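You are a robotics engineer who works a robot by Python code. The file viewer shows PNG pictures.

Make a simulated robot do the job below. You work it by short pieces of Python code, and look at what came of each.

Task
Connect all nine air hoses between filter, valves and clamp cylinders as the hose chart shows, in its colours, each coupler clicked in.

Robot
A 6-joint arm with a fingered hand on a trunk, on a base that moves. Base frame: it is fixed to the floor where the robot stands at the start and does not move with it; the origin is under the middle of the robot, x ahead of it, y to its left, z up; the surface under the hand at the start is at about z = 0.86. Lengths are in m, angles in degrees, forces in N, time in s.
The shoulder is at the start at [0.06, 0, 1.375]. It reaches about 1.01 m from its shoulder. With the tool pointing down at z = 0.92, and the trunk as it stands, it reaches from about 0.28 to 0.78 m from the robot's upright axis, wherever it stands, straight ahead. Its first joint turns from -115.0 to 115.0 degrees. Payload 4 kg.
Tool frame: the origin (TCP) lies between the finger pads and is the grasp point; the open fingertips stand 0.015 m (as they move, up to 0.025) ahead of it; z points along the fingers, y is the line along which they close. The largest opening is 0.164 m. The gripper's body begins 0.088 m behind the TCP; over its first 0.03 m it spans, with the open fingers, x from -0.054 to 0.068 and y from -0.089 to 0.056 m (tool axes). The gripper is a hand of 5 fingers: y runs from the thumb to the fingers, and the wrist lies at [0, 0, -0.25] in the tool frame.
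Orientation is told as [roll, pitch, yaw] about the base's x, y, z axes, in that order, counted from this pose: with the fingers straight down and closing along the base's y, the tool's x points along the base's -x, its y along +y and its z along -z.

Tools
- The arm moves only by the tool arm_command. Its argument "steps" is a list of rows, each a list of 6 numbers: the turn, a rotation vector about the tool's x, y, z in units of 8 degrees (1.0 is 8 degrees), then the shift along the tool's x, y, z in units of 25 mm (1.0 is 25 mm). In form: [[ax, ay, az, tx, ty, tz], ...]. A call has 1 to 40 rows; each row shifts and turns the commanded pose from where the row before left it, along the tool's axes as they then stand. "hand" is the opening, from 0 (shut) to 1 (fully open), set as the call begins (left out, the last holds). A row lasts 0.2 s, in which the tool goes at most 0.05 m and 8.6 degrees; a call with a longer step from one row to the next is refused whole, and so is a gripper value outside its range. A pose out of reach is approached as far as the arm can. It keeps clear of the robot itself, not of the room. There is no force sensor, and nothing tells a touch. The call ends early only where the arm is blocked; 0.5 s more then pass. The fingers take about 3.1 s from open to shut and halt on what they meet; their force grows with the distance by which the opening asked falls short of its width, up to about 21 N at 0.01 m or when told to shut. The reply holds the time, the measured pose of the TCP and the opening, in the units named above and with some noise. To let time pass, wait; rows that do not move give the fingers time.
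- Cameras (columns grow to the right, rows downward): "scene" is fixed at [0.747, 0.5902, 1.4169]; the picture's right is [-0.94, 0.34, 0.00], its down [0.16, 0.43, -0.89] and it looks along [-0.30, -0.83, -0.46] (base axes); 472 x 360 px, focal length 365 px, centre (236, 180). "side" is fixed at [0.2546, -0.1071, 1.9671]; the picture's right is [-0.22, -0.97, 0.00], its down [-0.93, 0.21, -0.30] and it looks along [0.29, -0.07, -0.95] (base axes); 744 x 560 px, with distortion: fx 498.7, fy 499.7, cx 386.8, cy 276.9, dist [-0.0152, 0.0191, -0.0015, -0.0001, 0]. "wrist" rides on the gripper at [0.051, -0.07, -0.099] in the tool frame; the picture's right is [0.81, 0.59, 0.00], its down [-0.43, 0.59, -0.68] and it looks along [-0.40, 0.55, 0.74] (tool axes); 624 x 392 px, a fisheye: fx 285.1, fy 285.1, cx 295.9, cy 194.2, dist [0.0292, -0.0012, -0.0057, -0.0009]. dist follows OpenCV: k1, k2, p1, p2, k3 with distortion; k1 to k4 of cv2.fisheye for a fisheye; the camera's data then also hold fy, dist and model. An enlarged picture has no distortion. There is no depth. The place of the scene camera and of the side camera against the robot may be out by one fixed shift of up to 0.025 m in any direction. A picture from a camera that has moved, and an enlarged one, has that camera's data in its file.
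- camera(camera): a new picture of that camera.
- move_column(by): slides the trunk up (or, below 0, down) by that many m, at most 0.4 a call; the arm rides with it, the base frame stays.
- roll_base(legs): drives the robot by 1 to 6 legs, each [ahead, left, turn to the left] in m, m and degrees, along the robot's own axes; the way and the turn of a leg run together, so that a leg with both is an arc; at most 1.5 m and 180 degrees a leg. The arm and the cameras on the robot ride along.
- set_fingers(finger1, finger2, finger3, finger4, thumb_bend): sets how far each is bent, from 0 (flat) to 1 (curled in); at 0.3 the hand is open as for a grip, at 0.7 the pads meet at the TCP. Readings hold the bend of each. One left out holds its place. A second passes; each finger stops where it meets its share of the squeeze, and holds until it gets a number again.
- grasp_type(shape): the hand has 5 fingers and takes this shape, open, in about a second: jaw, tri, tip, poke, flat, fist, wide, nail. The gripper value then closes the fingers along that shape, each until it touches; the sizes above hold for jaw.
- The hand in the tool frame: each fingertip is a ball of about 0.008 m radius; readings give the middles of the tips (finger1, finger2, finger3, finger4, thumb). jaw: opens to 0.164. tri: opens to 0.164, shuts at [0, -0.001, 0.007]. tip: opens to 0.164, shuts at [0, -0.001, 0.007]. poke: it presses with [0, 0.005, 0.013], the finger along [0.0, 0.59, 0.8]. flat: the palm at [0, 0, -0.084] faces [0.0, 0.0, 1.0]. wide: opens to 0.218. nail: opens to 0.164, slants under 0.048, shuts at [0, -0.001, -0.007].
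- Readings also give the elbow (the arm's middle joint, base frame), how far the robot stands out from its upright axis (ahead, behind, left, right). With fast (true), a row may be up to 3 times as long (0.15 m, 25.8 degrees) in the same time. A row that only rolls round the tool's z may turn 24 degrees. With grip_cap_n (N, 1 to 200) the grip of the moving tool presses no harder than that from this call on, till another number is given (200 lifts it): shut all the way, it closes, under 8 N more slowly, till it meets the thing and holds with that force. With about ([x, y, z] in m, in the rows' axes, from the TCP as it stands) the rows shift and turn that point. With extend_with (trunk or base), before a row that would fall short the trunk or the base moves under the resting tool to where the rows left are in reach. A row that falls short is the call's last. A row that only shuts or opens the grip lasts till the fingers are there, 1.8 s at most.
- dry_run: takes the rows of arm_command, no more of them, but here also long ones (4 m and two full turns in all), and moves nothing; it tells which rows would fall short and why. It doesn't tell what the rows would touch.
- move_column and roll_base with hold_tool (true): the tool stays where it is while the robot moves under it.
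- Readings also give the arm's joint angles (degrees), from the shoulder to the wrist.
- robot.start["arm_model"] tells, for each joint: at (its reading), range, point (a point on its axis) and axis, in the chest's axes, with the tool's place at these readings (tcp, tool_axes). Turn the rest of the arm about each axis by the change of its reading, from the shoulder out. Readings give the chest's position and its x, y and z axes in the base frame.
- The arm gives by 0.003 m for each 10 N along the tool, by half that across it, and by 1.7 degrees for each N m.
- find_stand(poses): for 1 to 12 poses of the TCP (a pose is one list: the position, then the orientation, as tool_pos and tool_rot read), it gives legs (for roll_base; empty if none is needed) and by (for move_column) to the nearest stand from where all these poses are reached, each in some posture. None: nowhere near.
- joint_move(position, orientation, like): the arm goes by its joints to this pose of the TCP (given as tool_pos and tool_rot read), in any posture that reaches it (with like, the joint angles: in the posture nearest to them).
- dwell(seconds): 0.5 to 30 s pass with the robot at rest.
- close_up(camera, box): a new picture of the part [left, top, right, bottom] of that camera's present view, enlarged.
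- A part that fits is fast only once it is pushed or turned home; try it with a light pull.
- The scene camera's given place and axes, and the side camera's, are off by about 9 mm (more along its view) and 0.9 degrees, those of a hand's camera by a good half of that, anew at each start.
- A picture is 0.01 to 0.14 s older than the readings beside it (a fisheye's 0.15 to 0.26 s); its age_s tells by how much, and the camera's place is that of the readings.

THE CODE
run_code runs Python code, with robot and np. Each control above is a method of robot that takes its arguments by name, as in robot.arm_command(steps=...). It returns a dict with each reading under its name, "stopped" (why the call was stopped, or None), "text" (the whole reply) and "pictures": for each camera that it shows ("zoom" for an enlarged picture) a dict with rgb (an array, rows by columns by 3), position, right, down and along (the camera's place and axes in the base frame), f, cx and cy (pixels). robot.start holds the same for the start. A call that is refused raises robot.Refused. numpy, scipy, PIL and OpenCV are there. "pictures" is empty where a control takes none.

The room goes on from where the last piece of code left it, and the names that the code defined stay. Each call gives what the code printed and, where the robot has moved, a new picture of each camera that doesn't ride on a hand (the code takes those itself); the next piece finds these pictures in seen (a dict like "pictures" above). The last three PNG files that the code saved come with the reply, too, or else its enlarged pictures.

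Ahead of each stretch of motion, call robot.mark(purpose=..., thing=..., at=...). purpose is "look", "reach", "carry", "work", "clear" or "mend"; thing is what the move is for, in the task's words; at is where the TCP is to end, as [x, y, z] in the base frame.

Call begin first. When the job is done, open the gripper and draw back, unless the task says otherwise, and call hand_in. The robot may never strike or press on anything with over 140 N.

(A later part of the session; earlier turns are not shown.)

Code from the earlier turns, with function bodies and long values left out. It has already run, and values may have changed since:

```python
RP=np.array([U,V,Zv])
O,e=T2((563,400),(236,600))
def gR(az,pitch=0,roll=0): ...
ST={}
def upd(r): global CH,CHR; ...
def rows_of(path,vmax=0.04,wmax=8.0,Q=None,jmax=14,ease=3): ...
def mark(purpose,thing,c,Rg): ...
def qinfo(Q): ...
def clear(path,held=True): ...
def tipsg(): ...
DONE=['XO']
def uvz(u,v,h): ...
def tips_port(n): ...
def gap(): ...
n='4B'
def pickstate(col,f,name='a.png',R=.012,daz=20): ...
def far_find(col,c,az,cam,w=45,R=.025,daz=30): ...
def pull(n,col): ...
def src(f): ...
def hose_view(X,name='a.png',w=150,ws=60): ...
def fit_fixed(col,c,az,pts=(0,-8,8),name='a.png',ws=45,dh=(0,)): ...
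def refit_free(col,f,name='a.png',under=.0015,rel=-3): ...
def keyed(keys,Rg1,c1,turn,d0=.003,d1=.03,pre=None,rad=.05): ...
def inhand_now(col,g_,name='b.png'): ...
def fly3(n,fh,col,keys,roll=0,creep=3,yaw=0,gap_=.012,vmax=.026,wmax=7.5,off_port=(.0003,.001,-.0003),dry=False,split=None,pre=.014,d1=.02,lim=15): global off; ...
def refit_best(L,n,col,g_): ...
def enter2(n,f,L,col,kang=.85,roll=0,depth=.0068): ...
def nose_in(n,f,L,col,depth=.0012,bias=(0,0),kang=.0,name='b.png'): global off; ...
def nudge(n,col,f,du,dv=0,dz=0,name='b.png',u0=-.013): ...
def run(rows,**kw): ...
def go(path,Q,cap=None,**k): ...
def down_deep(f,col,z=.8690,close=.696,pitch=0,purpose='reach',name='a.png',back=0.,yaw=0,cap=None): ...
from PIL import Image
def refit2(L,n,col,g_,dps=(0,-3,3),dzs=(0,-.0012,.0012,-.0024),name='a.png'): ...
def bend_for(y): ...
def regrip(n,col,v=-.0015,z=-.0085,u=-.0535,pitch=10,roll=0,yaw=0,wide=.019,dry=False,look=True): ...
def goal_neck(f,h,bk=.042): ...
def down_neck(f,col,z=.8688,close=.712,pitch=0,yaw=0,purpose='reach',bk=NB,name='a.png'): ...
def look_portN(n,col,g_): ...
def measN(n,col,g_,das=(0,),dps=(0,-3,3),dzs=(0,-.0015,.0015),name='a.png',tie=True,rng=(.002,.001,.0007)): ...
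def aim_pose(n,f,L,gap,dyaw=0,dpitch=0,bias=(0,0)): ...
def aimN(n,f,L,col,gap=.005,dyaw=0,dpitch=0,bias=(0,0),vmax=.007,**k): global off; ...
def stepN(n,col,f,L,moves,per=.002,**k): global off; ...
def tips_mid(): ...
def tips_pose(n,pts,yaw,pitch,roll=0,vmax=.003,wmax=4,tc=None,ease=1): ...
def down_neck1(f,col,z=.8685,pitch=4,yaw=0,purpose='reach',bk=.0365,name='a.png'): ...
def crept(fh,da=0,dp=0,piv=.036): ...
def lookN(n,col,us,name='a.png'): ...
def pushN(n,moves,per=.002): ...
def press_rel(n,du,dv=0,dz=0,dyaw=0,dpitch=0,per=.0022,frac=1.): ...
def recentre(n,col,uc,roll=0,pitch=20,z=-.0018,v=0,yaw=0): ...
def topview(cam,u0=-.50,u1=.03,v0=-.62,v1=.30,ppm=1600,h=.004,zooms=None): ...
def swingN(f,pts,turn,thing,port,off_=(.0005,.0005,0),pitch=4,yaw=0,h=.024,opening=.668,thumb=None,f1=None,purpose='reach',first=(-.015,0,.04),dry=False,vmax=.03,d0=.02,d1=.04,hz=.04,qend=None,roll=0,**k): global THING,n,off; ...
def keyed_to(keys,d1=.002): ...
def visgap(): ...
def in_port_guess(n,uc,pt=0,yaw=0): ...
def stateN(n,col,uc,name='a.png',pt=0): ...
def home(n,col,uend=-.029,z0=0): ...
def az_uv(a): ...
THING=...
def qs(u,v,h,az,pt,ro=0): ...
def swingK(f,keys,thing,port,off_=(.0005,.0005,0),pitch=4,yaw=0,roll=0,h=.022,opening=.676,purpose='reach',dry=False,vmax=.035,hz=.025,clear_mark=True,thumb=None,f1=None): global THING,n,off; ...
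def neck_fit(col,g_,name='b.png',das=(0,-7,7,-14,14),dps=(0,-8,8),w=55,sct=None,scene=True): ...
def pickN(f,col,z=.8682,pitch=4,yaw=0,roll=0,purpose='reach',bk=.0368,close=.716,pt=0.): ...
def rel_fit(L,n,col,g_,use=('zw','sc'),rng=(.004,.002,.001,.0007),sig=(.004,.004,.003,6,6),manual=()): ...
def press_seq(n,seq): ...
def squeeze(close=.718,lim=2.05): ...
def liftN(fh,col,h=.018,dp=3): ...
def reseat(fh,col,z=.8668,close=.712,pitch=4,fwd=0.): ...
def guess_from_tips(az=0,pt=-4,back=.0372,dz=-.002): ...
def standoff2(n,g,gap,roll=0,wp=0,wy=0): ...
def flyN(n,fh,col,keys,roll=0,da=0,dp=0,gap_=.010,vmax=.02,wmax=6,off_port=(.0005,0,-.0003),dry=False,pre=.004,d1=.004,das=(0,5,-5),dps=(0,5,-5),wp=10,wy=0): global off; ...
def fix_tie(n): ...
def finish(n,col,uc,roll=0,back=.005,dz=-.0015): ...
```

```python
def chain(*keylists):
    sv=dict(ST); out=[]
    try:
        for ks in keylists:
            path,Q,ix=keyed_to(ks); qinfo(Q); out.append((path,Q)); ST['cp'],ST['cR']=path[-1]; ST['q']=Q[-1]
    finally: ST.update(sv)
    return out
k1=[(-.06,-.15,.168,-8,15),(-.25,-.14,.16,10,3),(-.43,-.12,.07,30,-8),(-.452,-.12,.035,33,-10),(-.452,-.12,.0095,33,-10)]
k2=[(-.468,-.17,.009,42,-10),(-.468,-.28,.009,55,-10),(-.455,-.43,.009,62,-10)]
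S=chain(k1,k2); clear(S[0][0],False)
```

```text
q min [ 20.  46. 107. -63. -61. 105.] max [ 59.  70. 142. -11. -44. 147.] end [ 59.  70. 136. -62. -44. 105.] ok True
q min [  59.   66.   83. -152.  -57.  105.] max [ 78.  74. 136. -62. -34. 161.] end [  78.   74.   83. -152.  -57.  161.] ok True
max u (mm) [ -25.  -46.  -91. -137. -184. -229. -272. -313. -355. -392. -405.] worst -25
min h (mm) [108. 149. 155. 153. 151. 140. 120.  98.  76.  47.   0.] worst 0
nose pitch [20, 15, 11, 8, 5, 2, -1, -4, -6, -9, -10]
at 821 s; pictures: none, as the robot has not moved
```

```python
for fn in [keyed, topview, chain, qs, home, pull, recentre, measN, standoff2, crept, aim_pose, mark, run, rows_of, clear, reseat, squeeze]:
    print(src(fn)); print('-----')
im=topview('side',-.62,.1,-.75,.35,1000)
print(type(im))
```

```text
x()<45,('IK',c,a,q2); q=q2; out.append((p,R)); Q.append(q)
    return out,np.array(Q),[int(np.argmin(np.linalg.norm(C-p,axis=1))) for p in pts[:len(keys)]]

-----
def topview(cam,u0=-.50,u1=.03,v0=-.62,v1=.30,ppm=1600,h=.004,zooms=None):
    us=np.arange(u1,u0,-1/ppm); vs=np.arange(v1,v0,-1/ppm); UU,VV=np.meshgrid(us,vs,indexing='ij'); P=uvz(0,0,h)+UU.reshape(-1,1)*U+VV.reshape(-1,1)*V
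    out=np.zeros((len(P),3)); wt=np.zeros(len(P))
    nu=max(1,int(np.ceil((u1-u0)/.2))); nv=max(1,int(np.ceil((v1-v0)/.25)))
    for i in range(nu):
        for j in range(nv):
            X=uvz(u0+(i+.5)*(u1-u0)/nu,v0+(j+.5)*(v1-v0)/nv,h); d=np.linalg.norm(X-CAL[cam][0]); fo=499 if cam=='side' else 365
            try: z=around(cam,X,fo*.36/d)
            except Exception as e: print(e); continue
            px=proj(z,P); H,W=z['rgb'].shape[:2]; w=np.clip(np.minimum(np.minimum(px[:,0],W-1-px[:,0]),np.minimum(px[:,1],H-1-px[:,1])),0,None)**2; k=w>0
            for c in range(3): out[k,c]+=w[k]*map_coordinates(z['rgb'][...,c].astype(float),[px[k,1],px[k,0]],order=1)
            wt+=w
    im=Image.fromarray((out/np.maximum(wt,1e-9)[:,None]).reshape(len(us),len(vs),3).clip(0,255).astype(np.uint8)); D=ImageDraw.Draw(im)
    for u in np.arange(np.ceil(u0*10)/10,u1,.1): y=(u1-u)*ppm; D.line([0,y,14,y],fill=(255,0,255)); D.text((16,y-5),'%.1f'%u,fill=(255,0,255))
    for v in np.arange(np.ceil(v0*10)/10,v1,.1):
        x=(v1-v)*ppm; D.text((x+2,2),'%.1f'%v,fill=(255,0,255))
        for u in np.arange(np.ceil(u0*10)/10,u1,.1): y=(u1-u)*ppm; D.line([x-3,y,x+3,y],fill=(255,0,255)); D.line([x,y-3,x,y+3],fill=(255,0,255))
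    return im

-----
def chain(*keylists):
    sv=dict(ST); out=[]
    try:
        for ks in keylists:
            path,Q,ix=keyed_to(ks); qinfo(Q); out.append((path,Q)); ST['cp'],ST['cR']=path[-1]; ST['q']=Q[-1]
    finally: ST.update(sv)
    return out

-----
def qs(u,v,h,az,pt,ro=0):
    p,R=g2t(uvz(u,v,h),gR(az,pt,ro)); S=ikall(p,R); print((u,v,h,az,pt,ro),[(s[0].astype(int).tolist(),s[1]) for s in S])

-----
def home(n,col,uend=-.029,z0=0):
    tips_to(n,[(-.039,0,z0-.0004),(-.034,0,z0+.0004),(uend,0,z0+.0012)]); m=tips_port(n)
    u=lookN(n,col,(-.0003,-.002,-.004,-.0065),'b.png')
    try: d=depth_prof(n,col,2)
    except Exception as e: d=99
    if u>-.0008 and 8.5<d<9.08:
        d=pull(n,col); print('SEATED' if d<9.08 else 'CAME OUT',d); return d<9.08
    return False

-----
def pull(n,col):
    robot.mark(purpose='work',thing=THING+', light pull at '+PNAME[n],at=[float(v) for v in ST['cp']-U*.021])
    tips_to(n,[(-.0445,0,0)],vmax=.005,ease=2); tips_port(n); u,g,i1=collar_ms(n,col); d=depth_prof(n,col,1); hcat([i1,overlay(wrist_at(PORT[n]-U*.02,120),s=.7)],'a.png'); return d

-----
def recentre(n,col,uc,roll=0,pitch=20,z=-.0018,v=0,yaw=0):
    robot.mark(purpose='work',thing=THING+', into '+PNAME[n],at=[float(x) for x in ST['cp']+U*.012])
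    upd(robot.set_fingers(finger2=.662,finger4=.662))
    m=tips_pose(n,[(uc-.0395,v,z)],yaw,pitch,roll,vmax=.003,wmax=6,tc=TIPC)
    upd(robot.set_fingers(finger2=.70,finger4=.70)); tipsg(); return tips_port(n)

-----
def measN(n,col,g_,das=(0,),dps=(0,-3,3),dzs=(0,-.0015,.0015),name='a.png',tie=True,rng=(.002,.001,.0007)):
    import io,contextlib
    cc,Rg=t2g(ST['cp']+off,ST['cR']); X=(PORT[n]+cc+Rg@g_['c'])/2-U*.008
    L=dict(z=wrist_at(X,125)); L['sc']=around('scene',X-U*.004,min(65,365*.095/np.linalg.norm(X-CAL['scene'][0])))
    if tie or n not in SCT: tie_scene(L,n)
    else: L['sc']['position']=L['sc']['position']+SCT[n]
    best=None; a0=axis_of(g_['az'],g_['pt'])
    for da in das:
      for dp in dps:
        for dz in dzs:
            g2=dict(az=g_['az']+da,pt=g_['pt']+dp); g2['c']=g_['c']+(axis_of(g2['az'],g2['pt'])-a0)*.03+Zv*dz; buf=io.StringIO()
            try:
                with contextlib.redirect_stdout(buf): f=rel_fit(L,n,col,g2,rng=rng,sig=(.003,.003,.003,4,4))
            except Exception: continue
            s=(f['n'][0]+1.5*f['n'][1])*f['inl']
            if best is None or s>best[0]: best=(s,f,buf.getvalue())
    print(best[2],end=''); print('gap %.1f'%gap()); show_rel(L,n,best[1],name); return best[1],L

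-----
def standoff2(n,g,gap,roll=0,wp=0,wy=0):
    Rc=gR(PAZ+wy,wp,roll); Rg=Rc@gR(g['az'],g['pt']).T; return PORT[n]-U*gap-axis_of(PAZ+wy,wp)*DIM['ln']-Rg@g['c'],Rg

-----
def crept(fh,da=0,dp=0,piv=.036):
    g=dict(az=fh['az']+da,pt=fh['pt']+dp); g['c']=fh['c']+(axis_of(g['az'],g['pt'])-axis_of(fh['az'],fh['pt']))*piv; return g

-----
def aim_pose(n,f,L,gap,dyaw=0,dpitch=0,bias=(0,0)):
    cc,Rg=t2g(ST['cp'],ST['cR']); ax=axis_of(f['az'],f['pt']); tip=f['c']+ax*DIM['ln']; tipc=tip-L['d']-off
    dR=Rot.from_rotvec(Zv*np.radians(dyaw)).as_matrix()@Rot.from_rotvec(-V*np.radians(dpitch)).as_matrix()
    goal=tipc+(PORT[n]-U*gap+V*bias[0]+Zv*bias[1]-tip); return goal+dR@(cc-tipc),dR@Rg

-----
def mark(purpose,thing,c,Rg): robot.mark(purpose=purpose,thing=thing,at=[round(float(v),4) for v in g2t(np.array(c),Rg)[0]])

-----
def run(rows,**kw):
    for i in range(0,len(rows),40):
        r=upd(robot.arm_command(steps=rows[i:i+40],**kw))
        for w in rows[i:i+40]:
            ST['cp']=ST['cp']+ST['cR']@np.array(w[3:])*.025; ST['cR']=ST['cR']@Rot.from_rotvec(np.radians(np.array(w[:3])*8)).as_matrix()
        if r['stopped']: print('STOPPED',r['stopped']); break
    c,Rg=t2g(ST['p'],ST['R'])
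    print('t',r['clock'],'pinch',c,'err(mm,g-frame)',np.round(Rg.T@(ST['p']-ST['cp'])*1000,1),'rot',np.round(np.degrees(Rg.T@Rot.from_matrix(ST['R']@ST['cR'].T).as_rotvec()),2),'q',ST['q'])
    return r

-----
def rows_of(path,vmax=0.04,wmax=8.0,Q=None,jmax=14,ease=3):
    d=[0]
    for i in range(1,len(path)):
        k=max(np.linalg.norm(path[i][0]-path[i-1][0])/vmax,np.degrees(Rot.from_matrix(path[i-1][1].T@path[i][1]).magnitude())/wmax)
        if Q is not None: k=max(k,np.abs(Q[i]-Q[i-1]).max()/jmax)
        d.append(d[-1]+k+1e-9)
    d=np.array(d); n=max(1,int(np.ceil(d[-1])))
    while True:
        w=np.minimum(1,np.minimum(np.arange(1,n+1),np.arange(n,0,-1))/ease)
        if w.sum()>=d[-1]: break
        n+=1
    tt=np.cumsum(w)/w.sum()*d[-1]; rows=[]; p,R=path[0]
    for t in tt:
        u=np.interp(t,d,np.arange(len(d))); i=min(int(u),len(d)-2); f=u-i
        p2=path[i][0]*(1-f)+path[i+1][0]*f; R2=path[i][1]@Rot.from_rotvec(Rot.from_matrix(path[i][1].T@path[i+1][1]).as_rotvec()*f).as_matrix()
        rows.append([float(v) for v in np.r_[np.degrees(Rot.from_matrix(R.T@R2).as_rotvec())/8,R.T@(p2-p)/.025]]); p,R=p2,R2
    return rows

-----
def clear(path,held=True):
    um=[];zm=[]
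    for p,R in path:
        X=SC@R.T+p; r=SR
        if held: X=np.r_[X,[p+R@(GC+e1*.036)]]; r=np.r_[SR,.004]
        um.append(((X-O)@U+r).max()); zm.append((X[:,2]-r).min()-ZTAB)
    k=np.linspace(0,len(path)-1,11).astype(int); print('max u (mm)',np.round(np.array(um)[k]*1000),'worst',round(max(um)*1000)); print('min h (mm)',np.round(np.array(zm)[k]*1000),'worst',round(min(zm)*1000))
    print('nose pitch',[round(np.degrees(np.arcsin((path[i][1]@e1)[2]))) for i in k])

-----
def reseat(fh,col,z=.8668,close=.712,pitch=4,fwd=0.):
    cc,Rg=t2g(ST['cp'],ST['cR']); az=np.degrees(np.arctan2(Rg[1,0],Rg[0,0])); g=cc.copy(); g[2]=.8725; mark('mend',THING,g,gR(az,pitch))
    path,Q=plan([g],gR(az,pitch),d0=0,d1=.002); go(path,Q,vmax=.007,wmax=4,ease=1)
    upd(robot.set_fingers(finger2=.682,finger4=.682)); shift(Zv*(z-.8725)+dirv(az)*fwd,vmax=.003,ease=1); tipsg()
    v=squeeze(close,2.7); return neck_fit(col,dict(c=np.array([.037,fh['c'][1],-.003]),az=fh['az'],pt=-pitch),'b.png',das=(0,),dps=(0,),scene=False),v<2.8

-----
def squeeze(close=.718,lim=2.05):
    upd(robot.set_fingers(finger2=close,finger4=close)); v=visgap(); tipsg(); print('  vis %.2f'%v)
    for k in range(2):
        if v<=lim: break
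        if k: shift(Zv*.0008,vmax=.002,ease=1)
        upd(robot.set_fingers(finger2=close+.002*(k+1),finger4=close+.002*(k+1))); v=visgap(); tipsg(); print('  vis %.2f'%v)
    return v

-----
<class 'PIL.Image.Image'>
at 821 s; pictures: 1749_zoom.png, 1750_zoom.png, 1751_zoom.png
```

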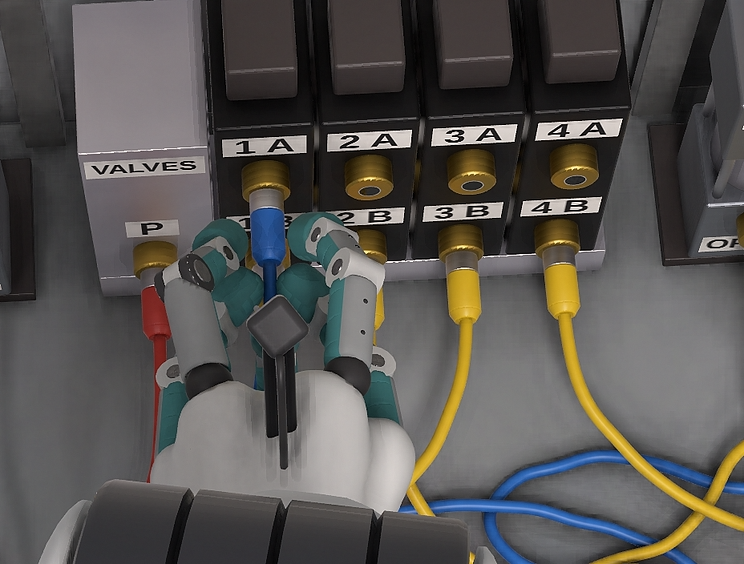

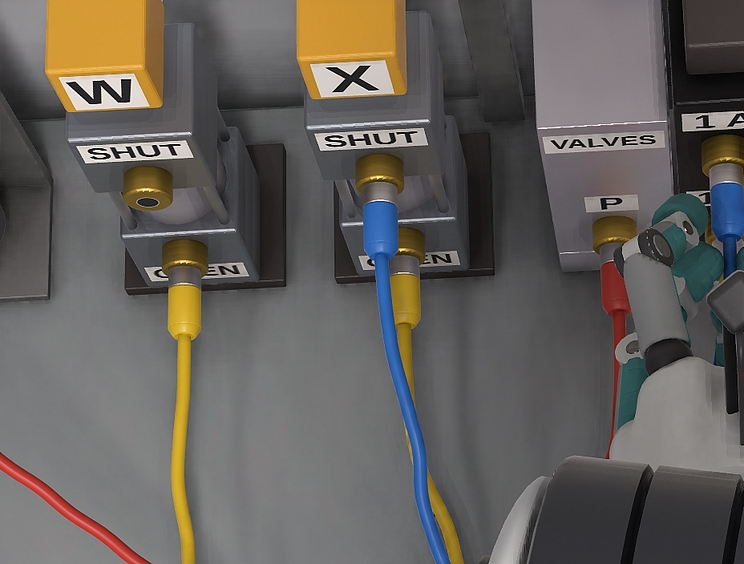

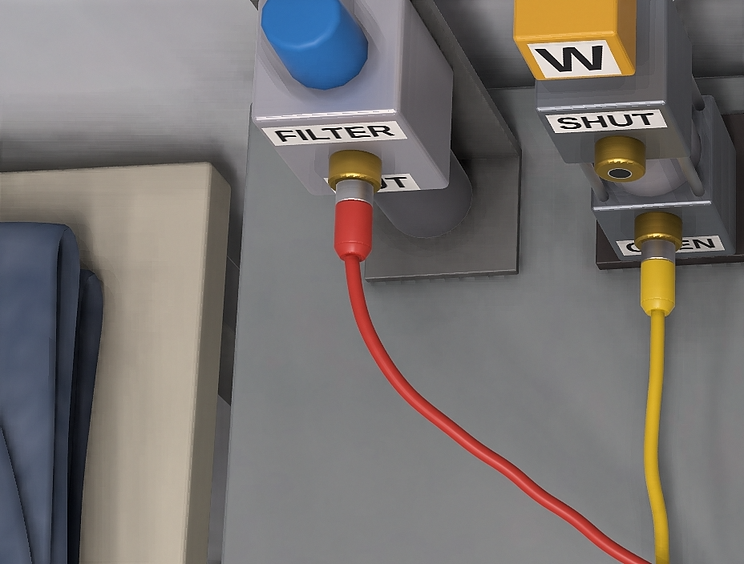

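```python
im.save('a.png')
im2=topview('scene',-.62,.1,-.75,.35,1000); im2.save('b.png')
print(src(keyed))
print(ST['q'], tips_port('1A'))
```

```text
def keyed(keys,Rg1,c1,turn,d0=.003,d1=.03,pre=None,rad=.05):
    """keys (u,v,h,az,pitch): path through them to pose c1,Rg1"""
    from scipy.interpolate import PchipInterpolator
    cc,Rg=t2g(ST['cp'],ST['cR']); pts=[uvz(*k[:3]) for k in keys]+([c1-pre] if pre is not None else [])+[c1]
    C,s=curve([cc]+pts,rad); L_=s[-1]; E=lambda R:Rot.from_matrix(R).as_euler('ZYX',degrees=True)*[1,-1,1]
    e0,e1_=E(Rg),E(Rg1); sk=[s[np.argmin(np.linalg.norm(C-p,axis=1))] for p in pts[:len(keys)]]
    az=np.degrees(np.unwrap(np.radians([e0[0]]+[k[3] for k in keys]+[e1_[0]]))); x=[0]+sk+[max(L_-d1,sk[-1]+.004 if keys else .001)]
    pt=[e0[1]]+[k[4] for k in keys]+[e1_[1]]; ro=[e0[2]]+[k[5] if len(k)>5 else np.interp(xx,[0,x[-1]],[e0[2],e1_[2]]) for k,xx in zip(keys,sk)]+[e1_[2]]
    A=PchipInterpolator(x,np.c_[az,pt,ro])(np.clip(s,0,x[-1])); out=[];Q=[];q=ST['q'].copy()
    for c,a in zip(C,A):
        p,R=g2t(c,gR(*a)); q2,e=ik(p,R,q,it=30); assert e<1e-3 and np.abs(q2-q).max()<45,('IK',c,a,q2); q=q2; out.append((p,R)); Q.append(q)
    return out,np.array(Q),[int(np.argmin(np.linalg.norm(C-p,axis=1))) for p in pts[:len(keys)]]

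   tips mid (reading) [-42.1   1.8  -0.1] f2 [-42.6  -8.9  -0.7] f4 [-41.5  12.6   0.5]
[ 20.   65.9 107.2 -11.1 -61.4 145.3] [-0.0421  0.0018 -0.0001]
at 821 s; pictures: a.png, b.png
```

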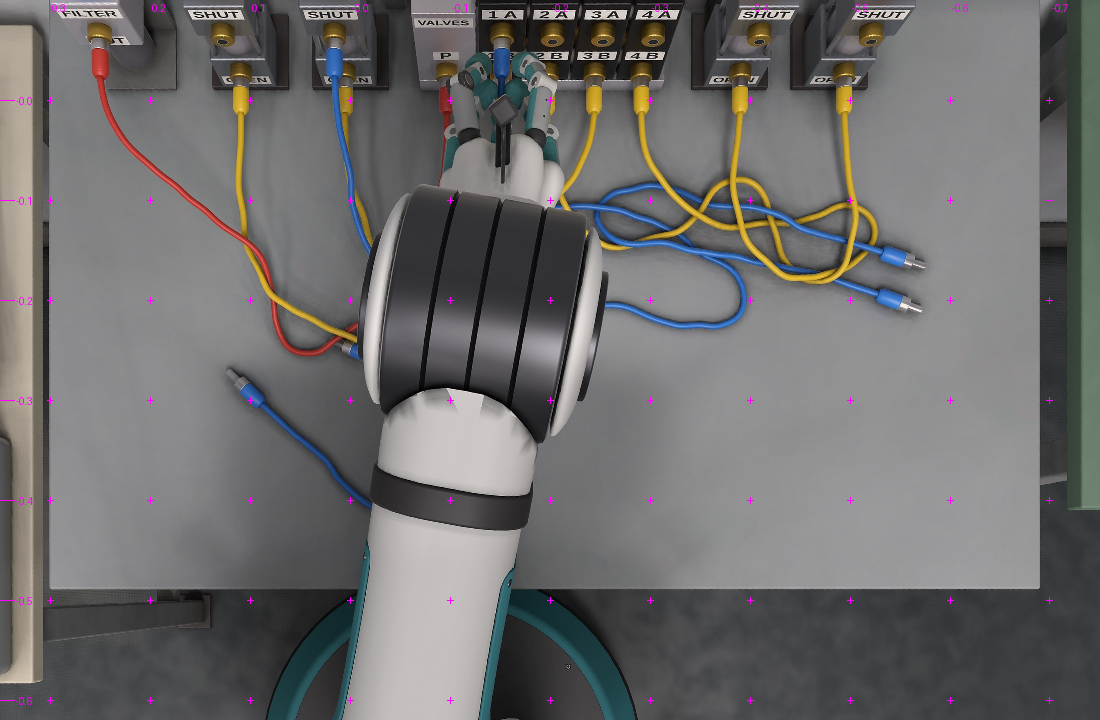

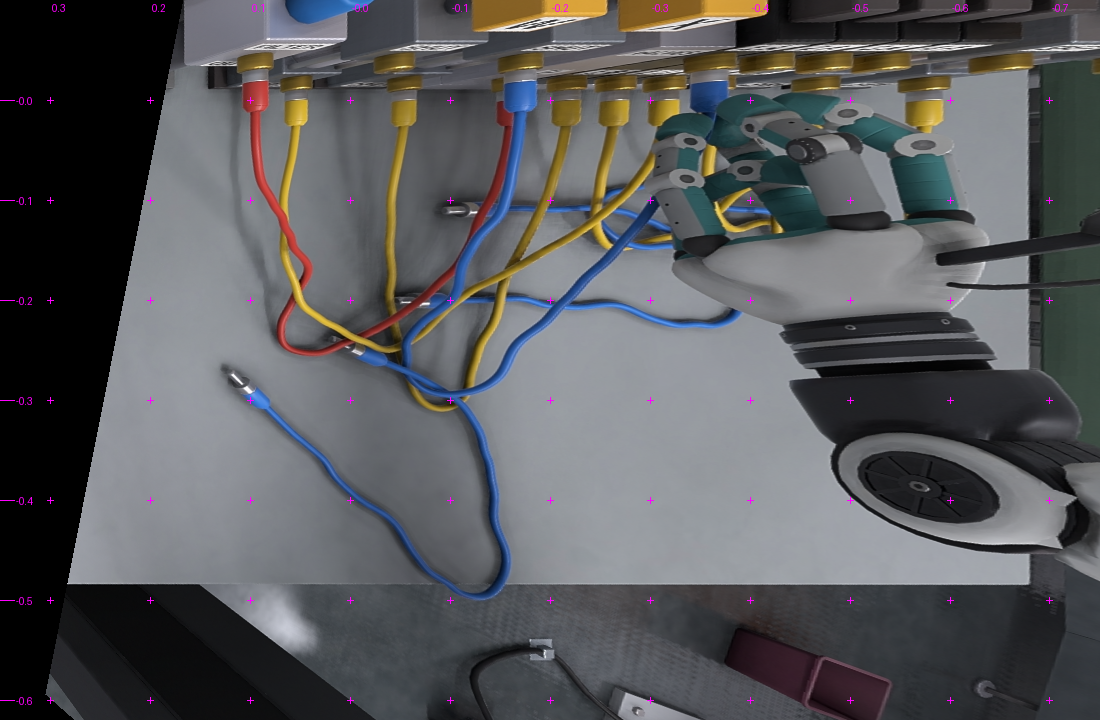

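```python
k1=[(-.06,-.15,.168,-8,15),(-.25,-.14,.16,10,3),(-.43,-.12,.07,30,-8),(-.452,-.12,.035,33,-10),(-.452,-.12,.0095,33,-10)]
k2=[(-.468,-.17,.009,42,-10),(-.468,-.28,.009,52,-10),(-.455,-.45,.009,56,-10)]
o=chain(k1,k2)
for p,Q in o: clear(p,False)
qs(-.34,-.19,.008,58,4)
qs(-.34,-.19,.008,70,4)
qs(-.39,-.22,.008,65,4)
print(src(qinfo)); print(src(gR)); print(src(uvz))
```

```text
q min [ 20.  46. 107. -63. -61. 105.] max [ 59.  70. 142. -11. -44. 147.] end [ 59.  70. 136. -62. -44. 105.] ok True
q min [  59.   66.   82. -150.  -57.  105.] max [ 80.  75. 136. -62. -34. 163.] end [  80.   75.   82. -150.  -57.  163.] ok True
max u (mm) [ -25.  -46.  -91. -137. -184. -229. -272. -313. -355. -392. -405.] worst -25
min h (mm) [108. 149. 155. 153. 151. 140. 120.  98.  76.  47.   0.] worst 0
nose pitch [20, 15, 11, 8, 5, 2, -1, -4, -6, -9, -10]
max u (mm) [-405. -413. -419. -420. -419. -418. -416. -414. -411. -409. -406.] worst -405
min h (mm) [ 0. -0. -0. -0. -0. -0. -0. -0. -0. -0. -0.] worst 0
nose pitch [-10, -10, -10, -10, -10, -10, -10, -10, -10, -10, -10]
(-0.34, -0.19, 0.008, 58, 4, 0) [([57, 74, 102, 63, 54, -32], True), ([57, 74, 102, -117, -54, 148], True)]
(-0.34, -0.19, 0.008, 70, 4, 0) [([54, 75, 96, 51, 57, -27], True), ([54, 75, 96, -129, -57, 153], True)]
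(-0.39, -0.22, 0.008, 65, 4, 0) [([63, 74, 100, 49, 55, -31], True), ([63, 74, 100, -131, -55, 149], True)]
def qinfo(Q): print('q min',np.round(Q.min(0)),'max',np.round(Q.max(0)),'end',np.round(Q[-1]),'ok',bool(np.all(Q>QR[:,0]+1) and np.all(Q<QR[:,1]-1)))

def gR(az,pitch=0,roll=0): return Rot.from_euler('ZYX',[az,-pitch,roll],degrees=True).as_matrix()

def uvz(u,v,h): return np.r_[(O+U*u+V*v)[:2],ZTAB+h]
at 821 s; pictures: none, as the robot has not moved
```

```python
mark('clear',THING,uvz(*k1[0][:3]),gR(-8,15))
upd(robot.set_fingers(finger2=.675,finger4=.675))
THING='bend of the blue hose for VALVE 3 A'
path,Q,ix=keyed_to(k1[:4]); qinfo(Q)
mark('reach',THING,uvz(*k1[4][:3]),gR(33,-10)); go(path,Q,vmax=.035,wmax=8); tipsg()
topview('scene',-.62,.0,-.55,.25,1300).save('b.png')
Image.fromarray(robot.camera(camera='wrist')['pictures']['wrist']['rgb']).save('a.png')
topview('side',-.55,.1,-.72,.32,1000).save('c.png')
```

```text
q min [ 20.  46. 107. -63. -62. 107.] max [ 59.  66. 142. -11. -44. 147.] end [ 59.  65. 139. -63. -44. 107.] ok True
t 825.9 pinch [ 0.2983 -0.0881  0.895 ] err(mm,g-frame) [ 1.7  0.  -0.7] rot [ 0.02  0.22 -0.06] q [ 57.6  65.1 139.6 -62.1 -44.  107. ]
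  f2 [  0.3 -13.8   2. ] f4 [-0.1 14.  -0.2] [0.6, 0.67, 1.0, 0.67, 0.6]
at 826 s; pictures: scene, side, b.png, a.png, c.png
```

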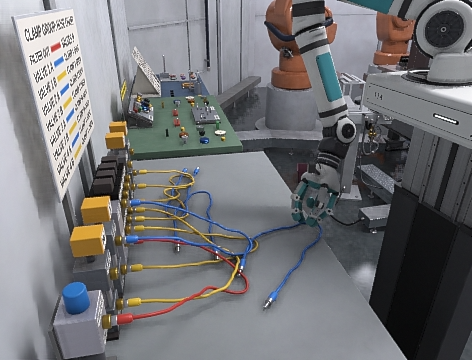

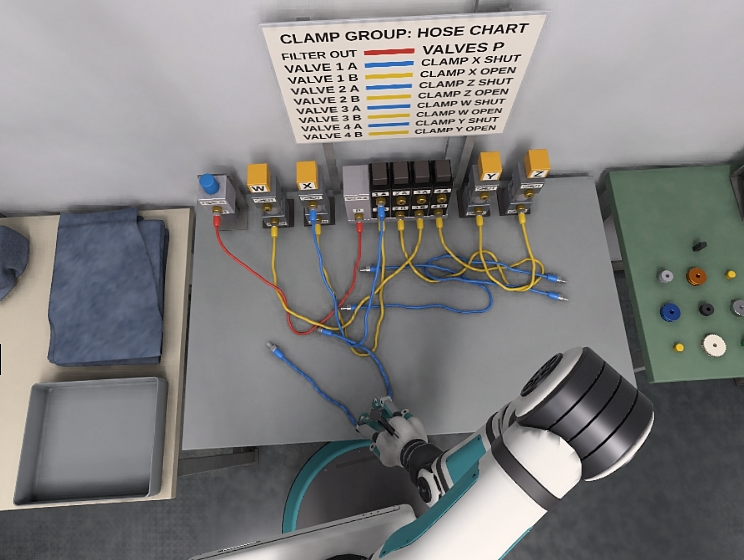

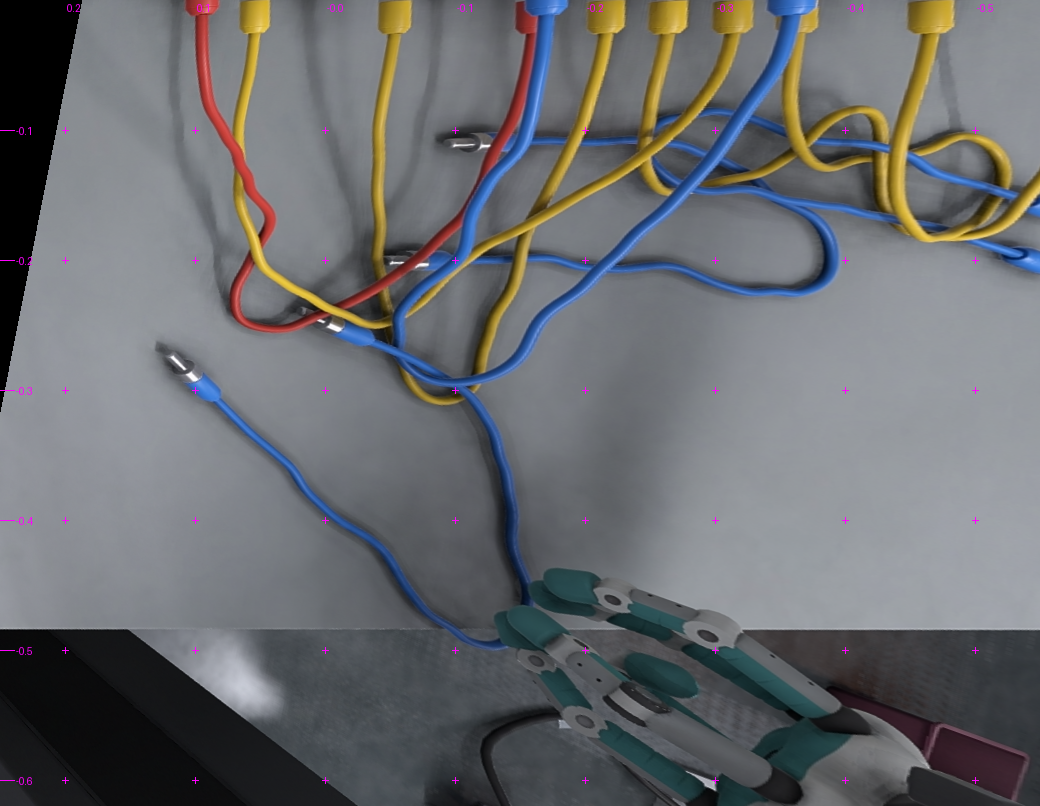

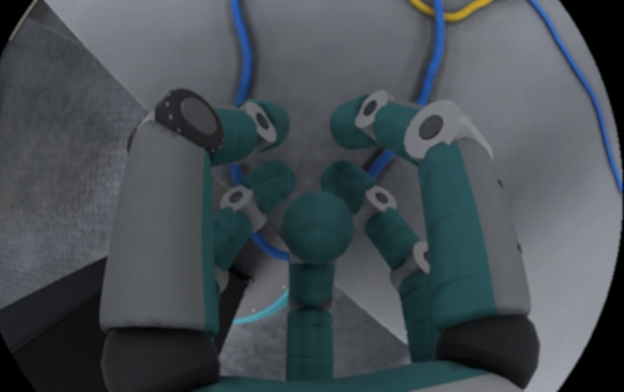

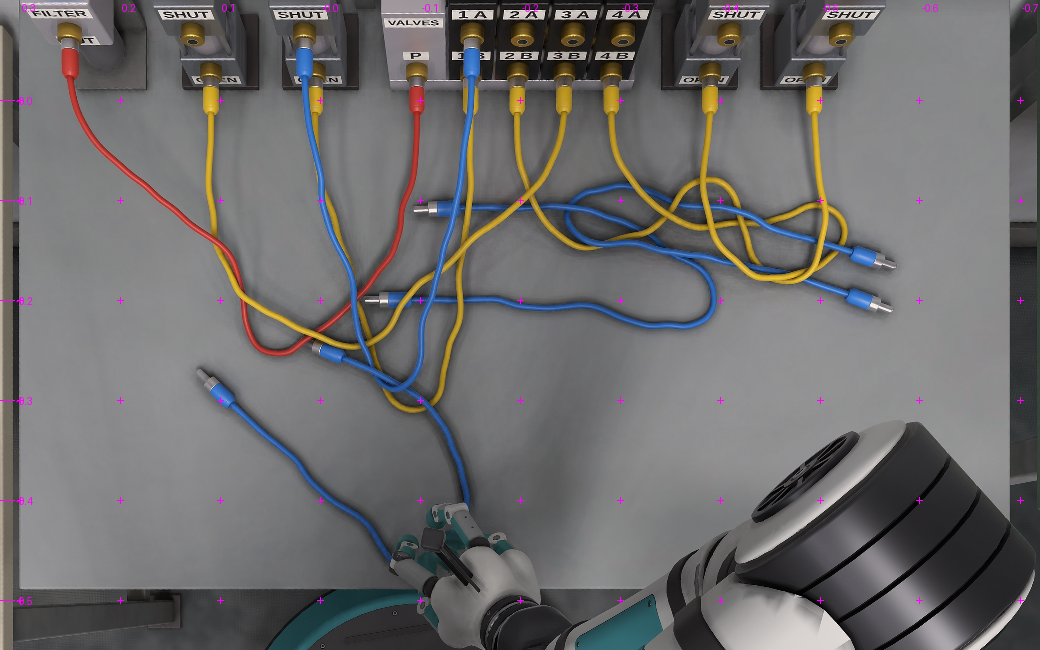

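```python
k2=[(-.452,-.12,.0095,33,-10),(-.460,-.17,.009,40,-10),(-.460,-.28,.009,48,-10),(-.452,-.46,.009,50,-10)]
o=chain(k2[:1],k2[1:])
path,Q,ix=keyed_to(k2[:1]); go(path,Q,vmax=.012,wmax=6,ease=1)
mark('work',THING+', drawn out from under the others',uvz(*k2[-1][:3]),gR(50,-10))
path,Q,ix=keyed_to(k2[1:]); go(path,Q,vmax=.014,wmax=6); tipsg()
topview('side',-.55,.1,-.72,.32,1000).save('c.png')
topview('scene',-.62,.0,-.55,.25,1300).save('b.png')
Image.fromarray(robot.camera(camera='wrist')['pictures']['wrist']['rgb']).save('a.png')
```

```text
q min [ 58.  65. 136. -63. -44. 106.] max [ 58.  70. 140. -62. -44. 107.] end [ 58.  70. 136. -62. -44. 106.] ok True
q min [  58.   66.   82. -146.  -56.  106.] max [ 81.  74. 136. -62. -35. 165.] end [  81.   74.   82. -146.  -56.  165.] ok True
t 826.8 pinch [ 0.2979 -0.0896  0.8692] err(mm,g-frame) [ 0.6 -1.  -1.2] rot [0.04 0.14 0.08] q [ 57.6  69.9 135.9 -61.2 -44.5 105.6]
t 832.8 pinch [ 0.2431 -0.4259  0.8683] err(mm,g-frame) [ 0.5 -2.8 -1.7] rot [-0.1  -0.18 -0.07] q [  81.4   74.3   82.1 -145.9  -56.   165.2]
  f2 [  1.5 -12.2   3. ] f4 [-0.  13.4  0.8] [0.6, 0.68, 1.0, 0.67, 0.6]
at 833 s; pictures: scene, side, c.png, b.png, a.png
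```

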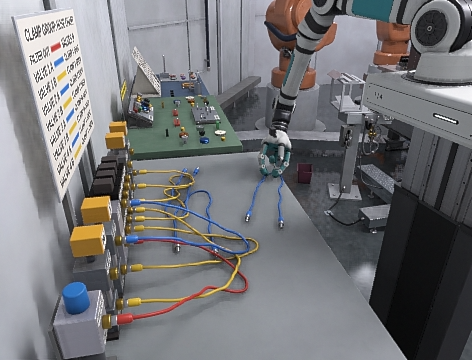

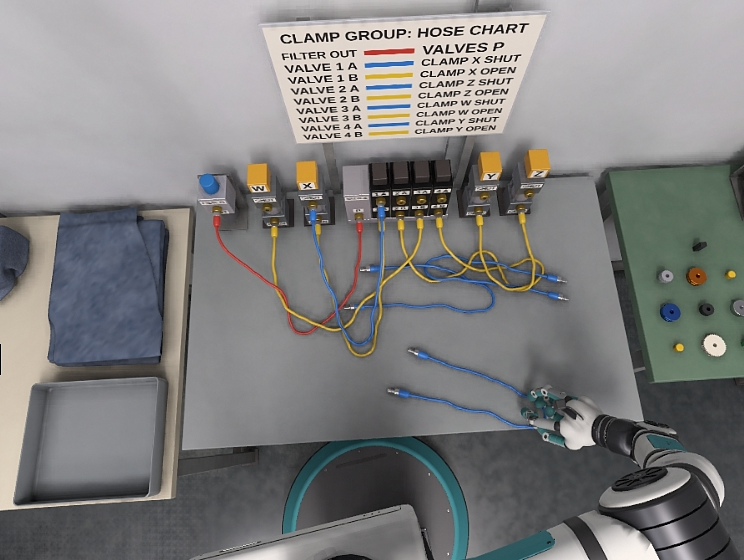

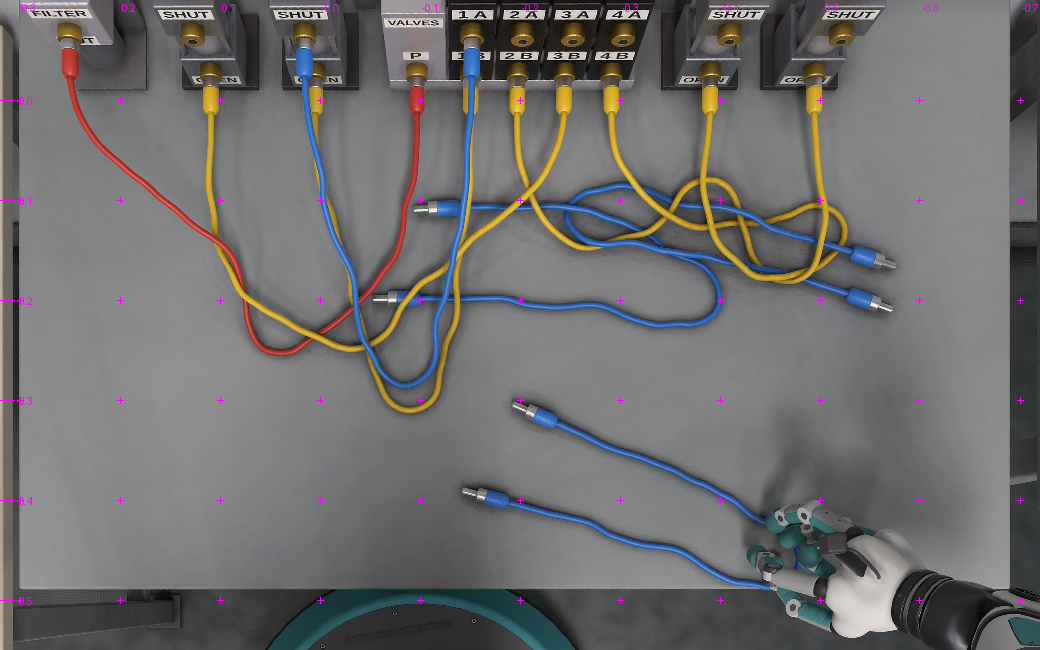

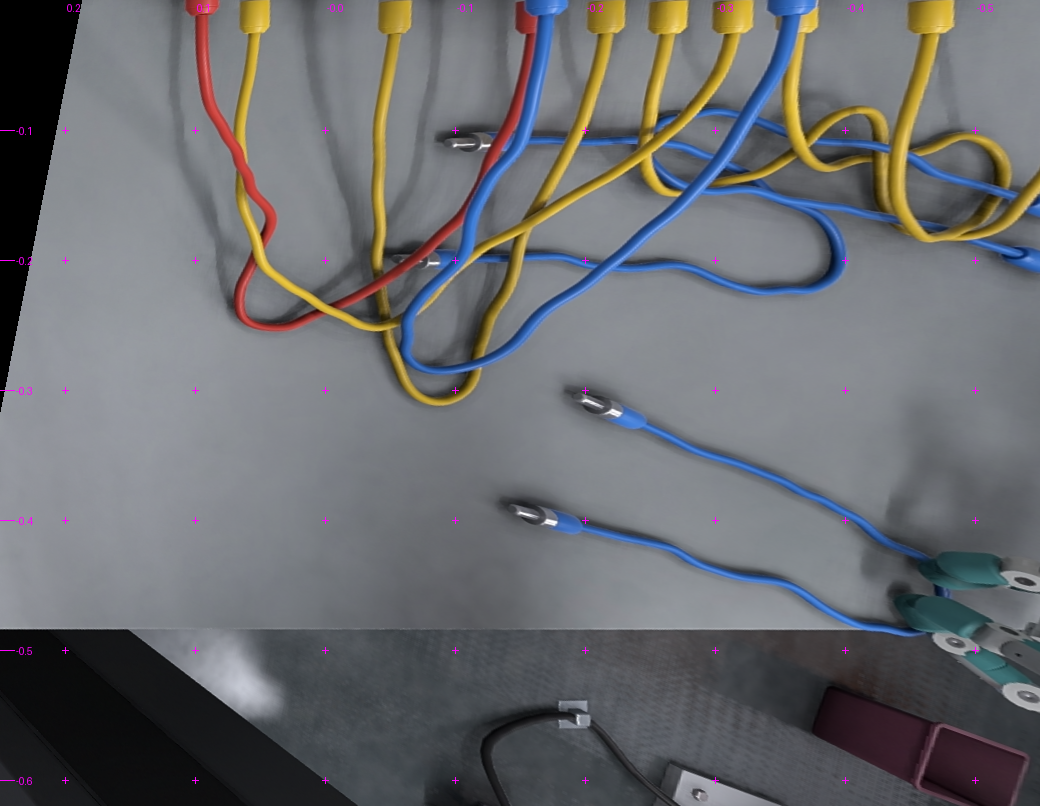

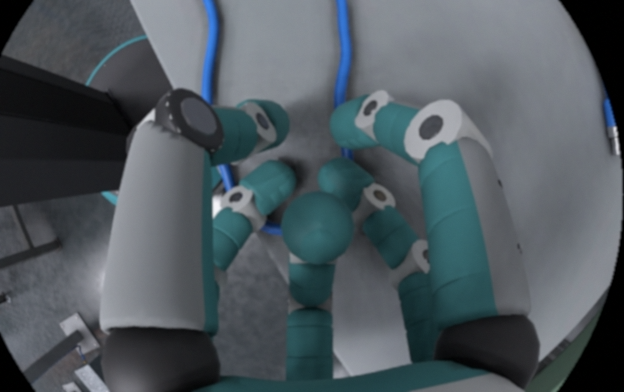

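```python
f,im=far_find('b',uvz(-.312,-.215,.0073),57,'side'); im.save('c.png'); print(f['c'],f['az'],RP@(f['c']-O))
keys=[(-.447,-.452,.032,51,-8),(-.40,-.37,.055,54,-1)]
swingK(f,keys,'blue hose coupler for VALVE 3 A','3A',opening=None,dry=True)
```

```text
b collar uv [-0.3108 -0.206 ] az 57.3 [65] 1.0
[ 0.4221 -0.1972  0.8683] 57.26998062157328 [-0.3108 -0.206  -0.1152]
q min [  59.   69.   82. -146.  -60.  155.] max [  81.   74.   98. -123.  -56.  165.] end [  59.   73.   96. -123.  -57.  155.] ok True
max u (mm) [-404. -396. -385. -372. -359. -345. -332. -318. -304. -290. -284.] worst -284
min h (mm) [-0. 20. 30. 37. 42. 43. 42. 41. 39. 34. 12.] worst 0
nose pitch [-10, -8, -5, -3, -1, 0, 1, 2, 3, 4, 4]
rows 11
at 833 s; pictures: c.png
```

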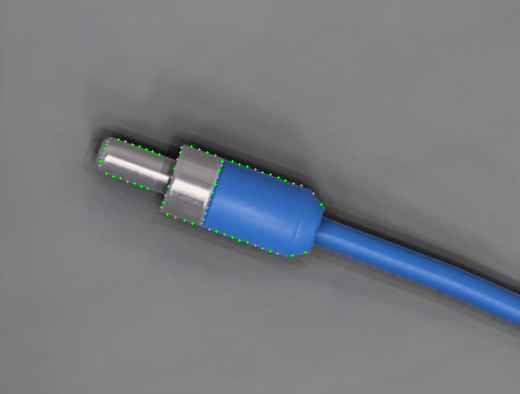

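```python
swingK(f,keys,'blue hose coupler for VALVE 3 A','3A',opening=None)
f=pickstate('b',f)
```

```text
q min [  59.   69.   82. -146.  -60.  155.] max [  81.   74.   98. -123.  -56.  165.] end [  59.   73.   96. -123.  -57.  155.] ok True
t 835.5 pinch [ 0.4026 -0.2289  0.8823] err(mm,g-frame) [ 0.2 -1.  -0.8] rot [ 0.07 -0.17  0.12] q [  59.4   73.4   96.1 -123.2  -57.5  154.9]
  f2 [  1.2 -13.4   0.3] f4 [-0.  13.4  0.8] [0.6, 0.67, 1.0, 0.67, 0.6]
b collar uv [-0.3112 -0.2068] az 57.0 [66] 1.0
pinch goal in hand frame [ 13.9   0.2 -15. ] daz -0.3 | hand higher than thought: camera -2.3 reading -0.8
at 835 s; pictures: scene, side, a.png
```

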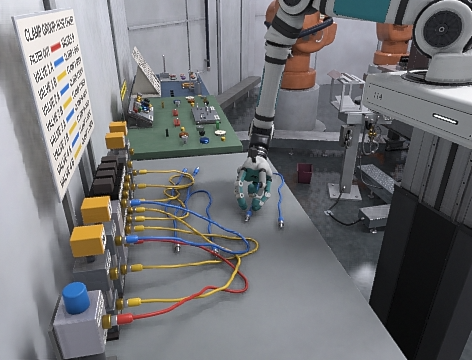

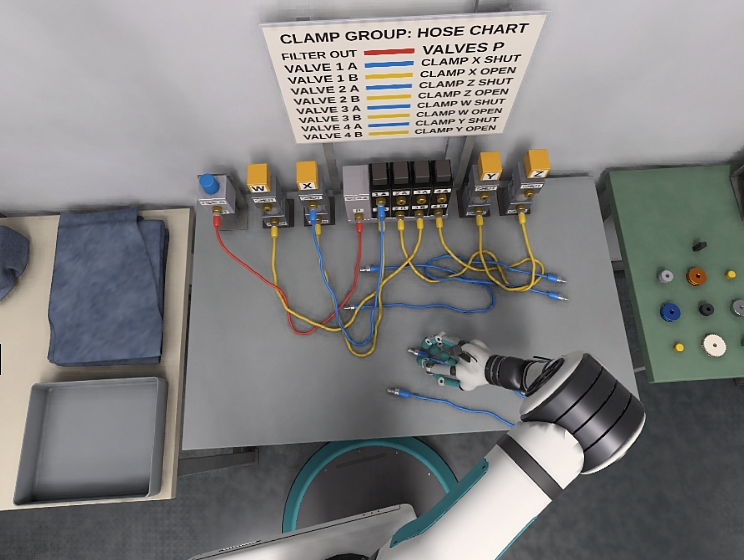

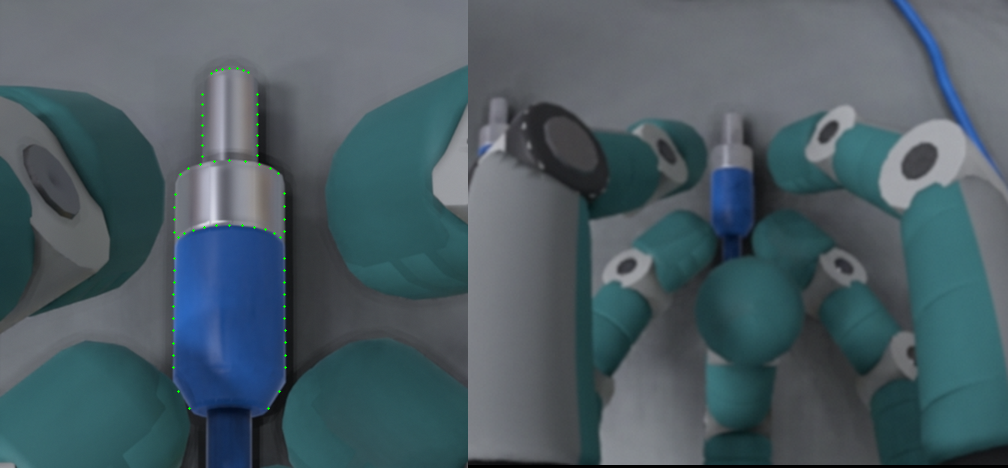

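```python
fh,ok=pickN(f,'b',bk=.0362,z=.8676,close=.714); print(ok)
```

```text
t 837.0 pinch [ 0.4022 -0.2295  0.868 ] err(mm,g-frame) [-0.2 -1.1  0.1] rot [-0.08 -0.33 -0.04] q [  59.5   75.8   94.4 -122.6  -57.1  154.4]
  f2 [ -0.3 -13.6   1.1] f4 [ 0.1 13.6  1.8] [0.6, 0.67, 1.0, 0.67, 0.6]
in hand: collar [35.7  0.1 -0.7] yaw 0.3 pitch -4.9 | world pitch -0.9 | rear from tips [ 3.5 -0.1  0.6] [65] 1.0 gap 27.2 vis 7.2
  f2 [ 1.2 -9.3  2.2] f4 [ 1.6 11.2  2. ] [0.6, 0.69, 1.0, 0.68, 0.6]
  vis 2.26
  f2 [ 0.3 -8.   1.3] f4 [1.8 9.5 2.9] [0.6, 0.7, 1.0, 0.69, 0.6]
  vis 1.77
in hand: collar [38.6 -0.5 -1.6] yaw -0.7 pitch -3.8 | world pitch 0.2 | rear from tips [ 5.2 -0.8 -1.6] [58] 1.0 gap 17.6 vis 1.7
True
at 840 s; pictures: scene, side, a.png, b.png
```

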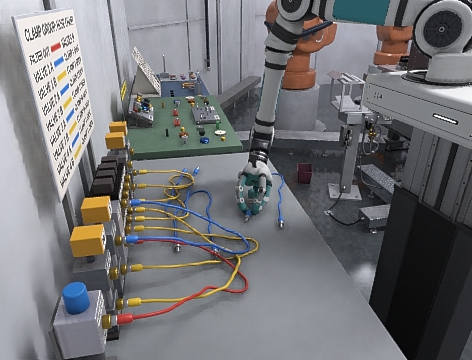

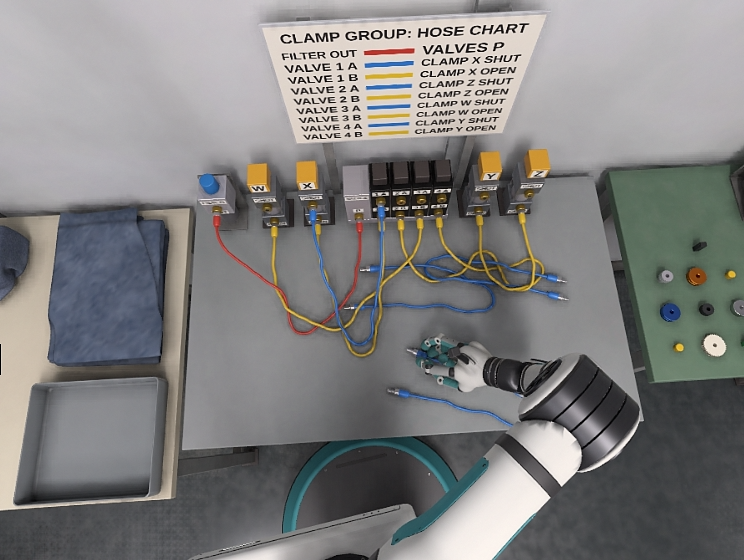

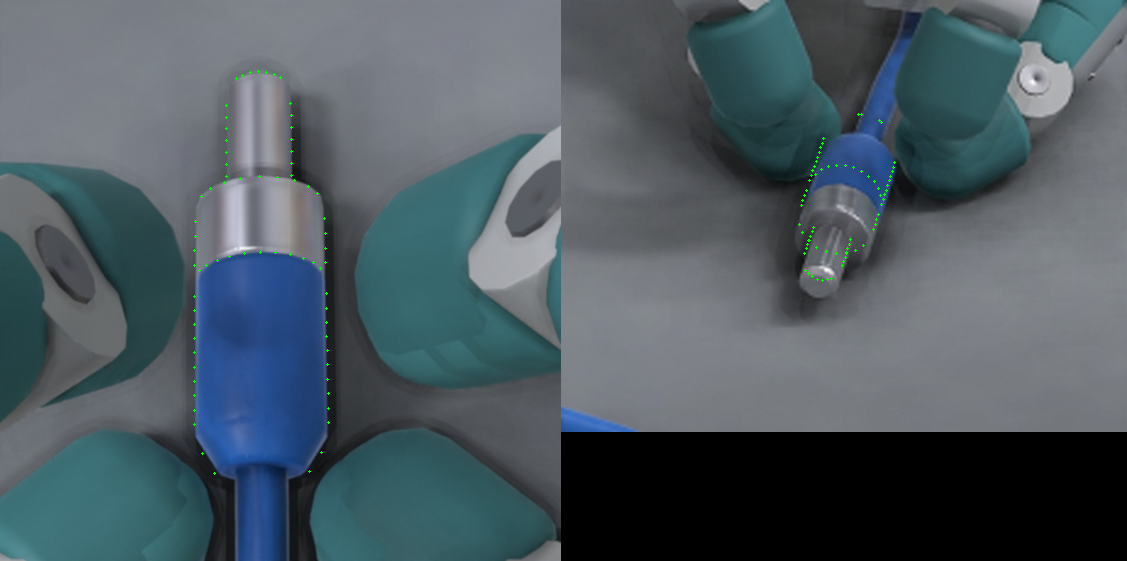

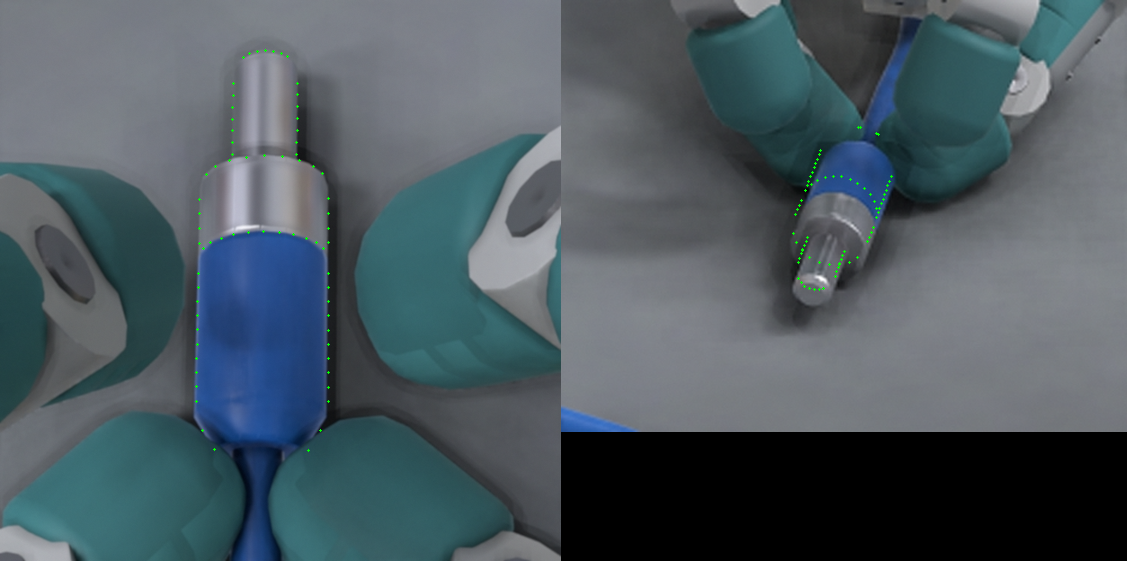

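```python
fh,ok=liftN(fh,'b')
keys=[(-.30,-.215,.062,50,13),(-.20,-.19,.12,33,21),(-.11,-.195,.158,14,22),(-.082,-.225,.148,0,18)]
if ok: flyN(n,fh,'b',keys,da=2,dp=2,wp=9,wy=3,dry=True)
```

```text
t 841.5 pinch [ 0.4036 -0.2274  0.8846] err(mm,g-frame) [ 2.2 -1.3 -1.6] rot [ 0.28  0.05 -0.11] q [  60.2   74.6   94.9 -123.   -60.1  155. ]
  f2 [  2.1 -10.1   1. ] f4 [1.8 9.5 2.9] [0.6, 0.69, 1.0, 0.69, 0.6]
in hand: collar [39.1 -0.5 -6.3] yaw -0.7 pitch -6.5 | world pitch 0.5 | rear from tips [ 5.   0.2 -4.6] [63] 0.97 gap 19.7 vis 2.7
held True
q min [  33.   61.   95. -123.  -68.  150.] max [ 61.  75. 110. -29. -52. 155.] end [ 33.  64. 105. -29. -52. 150.] ok True
max u (mm) [-285. -270. -248. -222. -195. -166. -135. -101.  -67.  -42.  -26.] worst -26
min h (mm) [ 15.  37.  59.  77.  90. 104. 117. 130. 137. 132. 106.] worst 15
nose pitch [7, 11, 14, 17, 20, 21, 22, 22, 21, 17, 13]
rows 20
[[  59   72  100 -113  -64  153]
 [  51   67  105  -87  -68  152]
 [  41   62  109  -58  -65  152]
 [  36   61  110  -39  -59  151]]
at 842 s; pictures: scene, side, c.png
```

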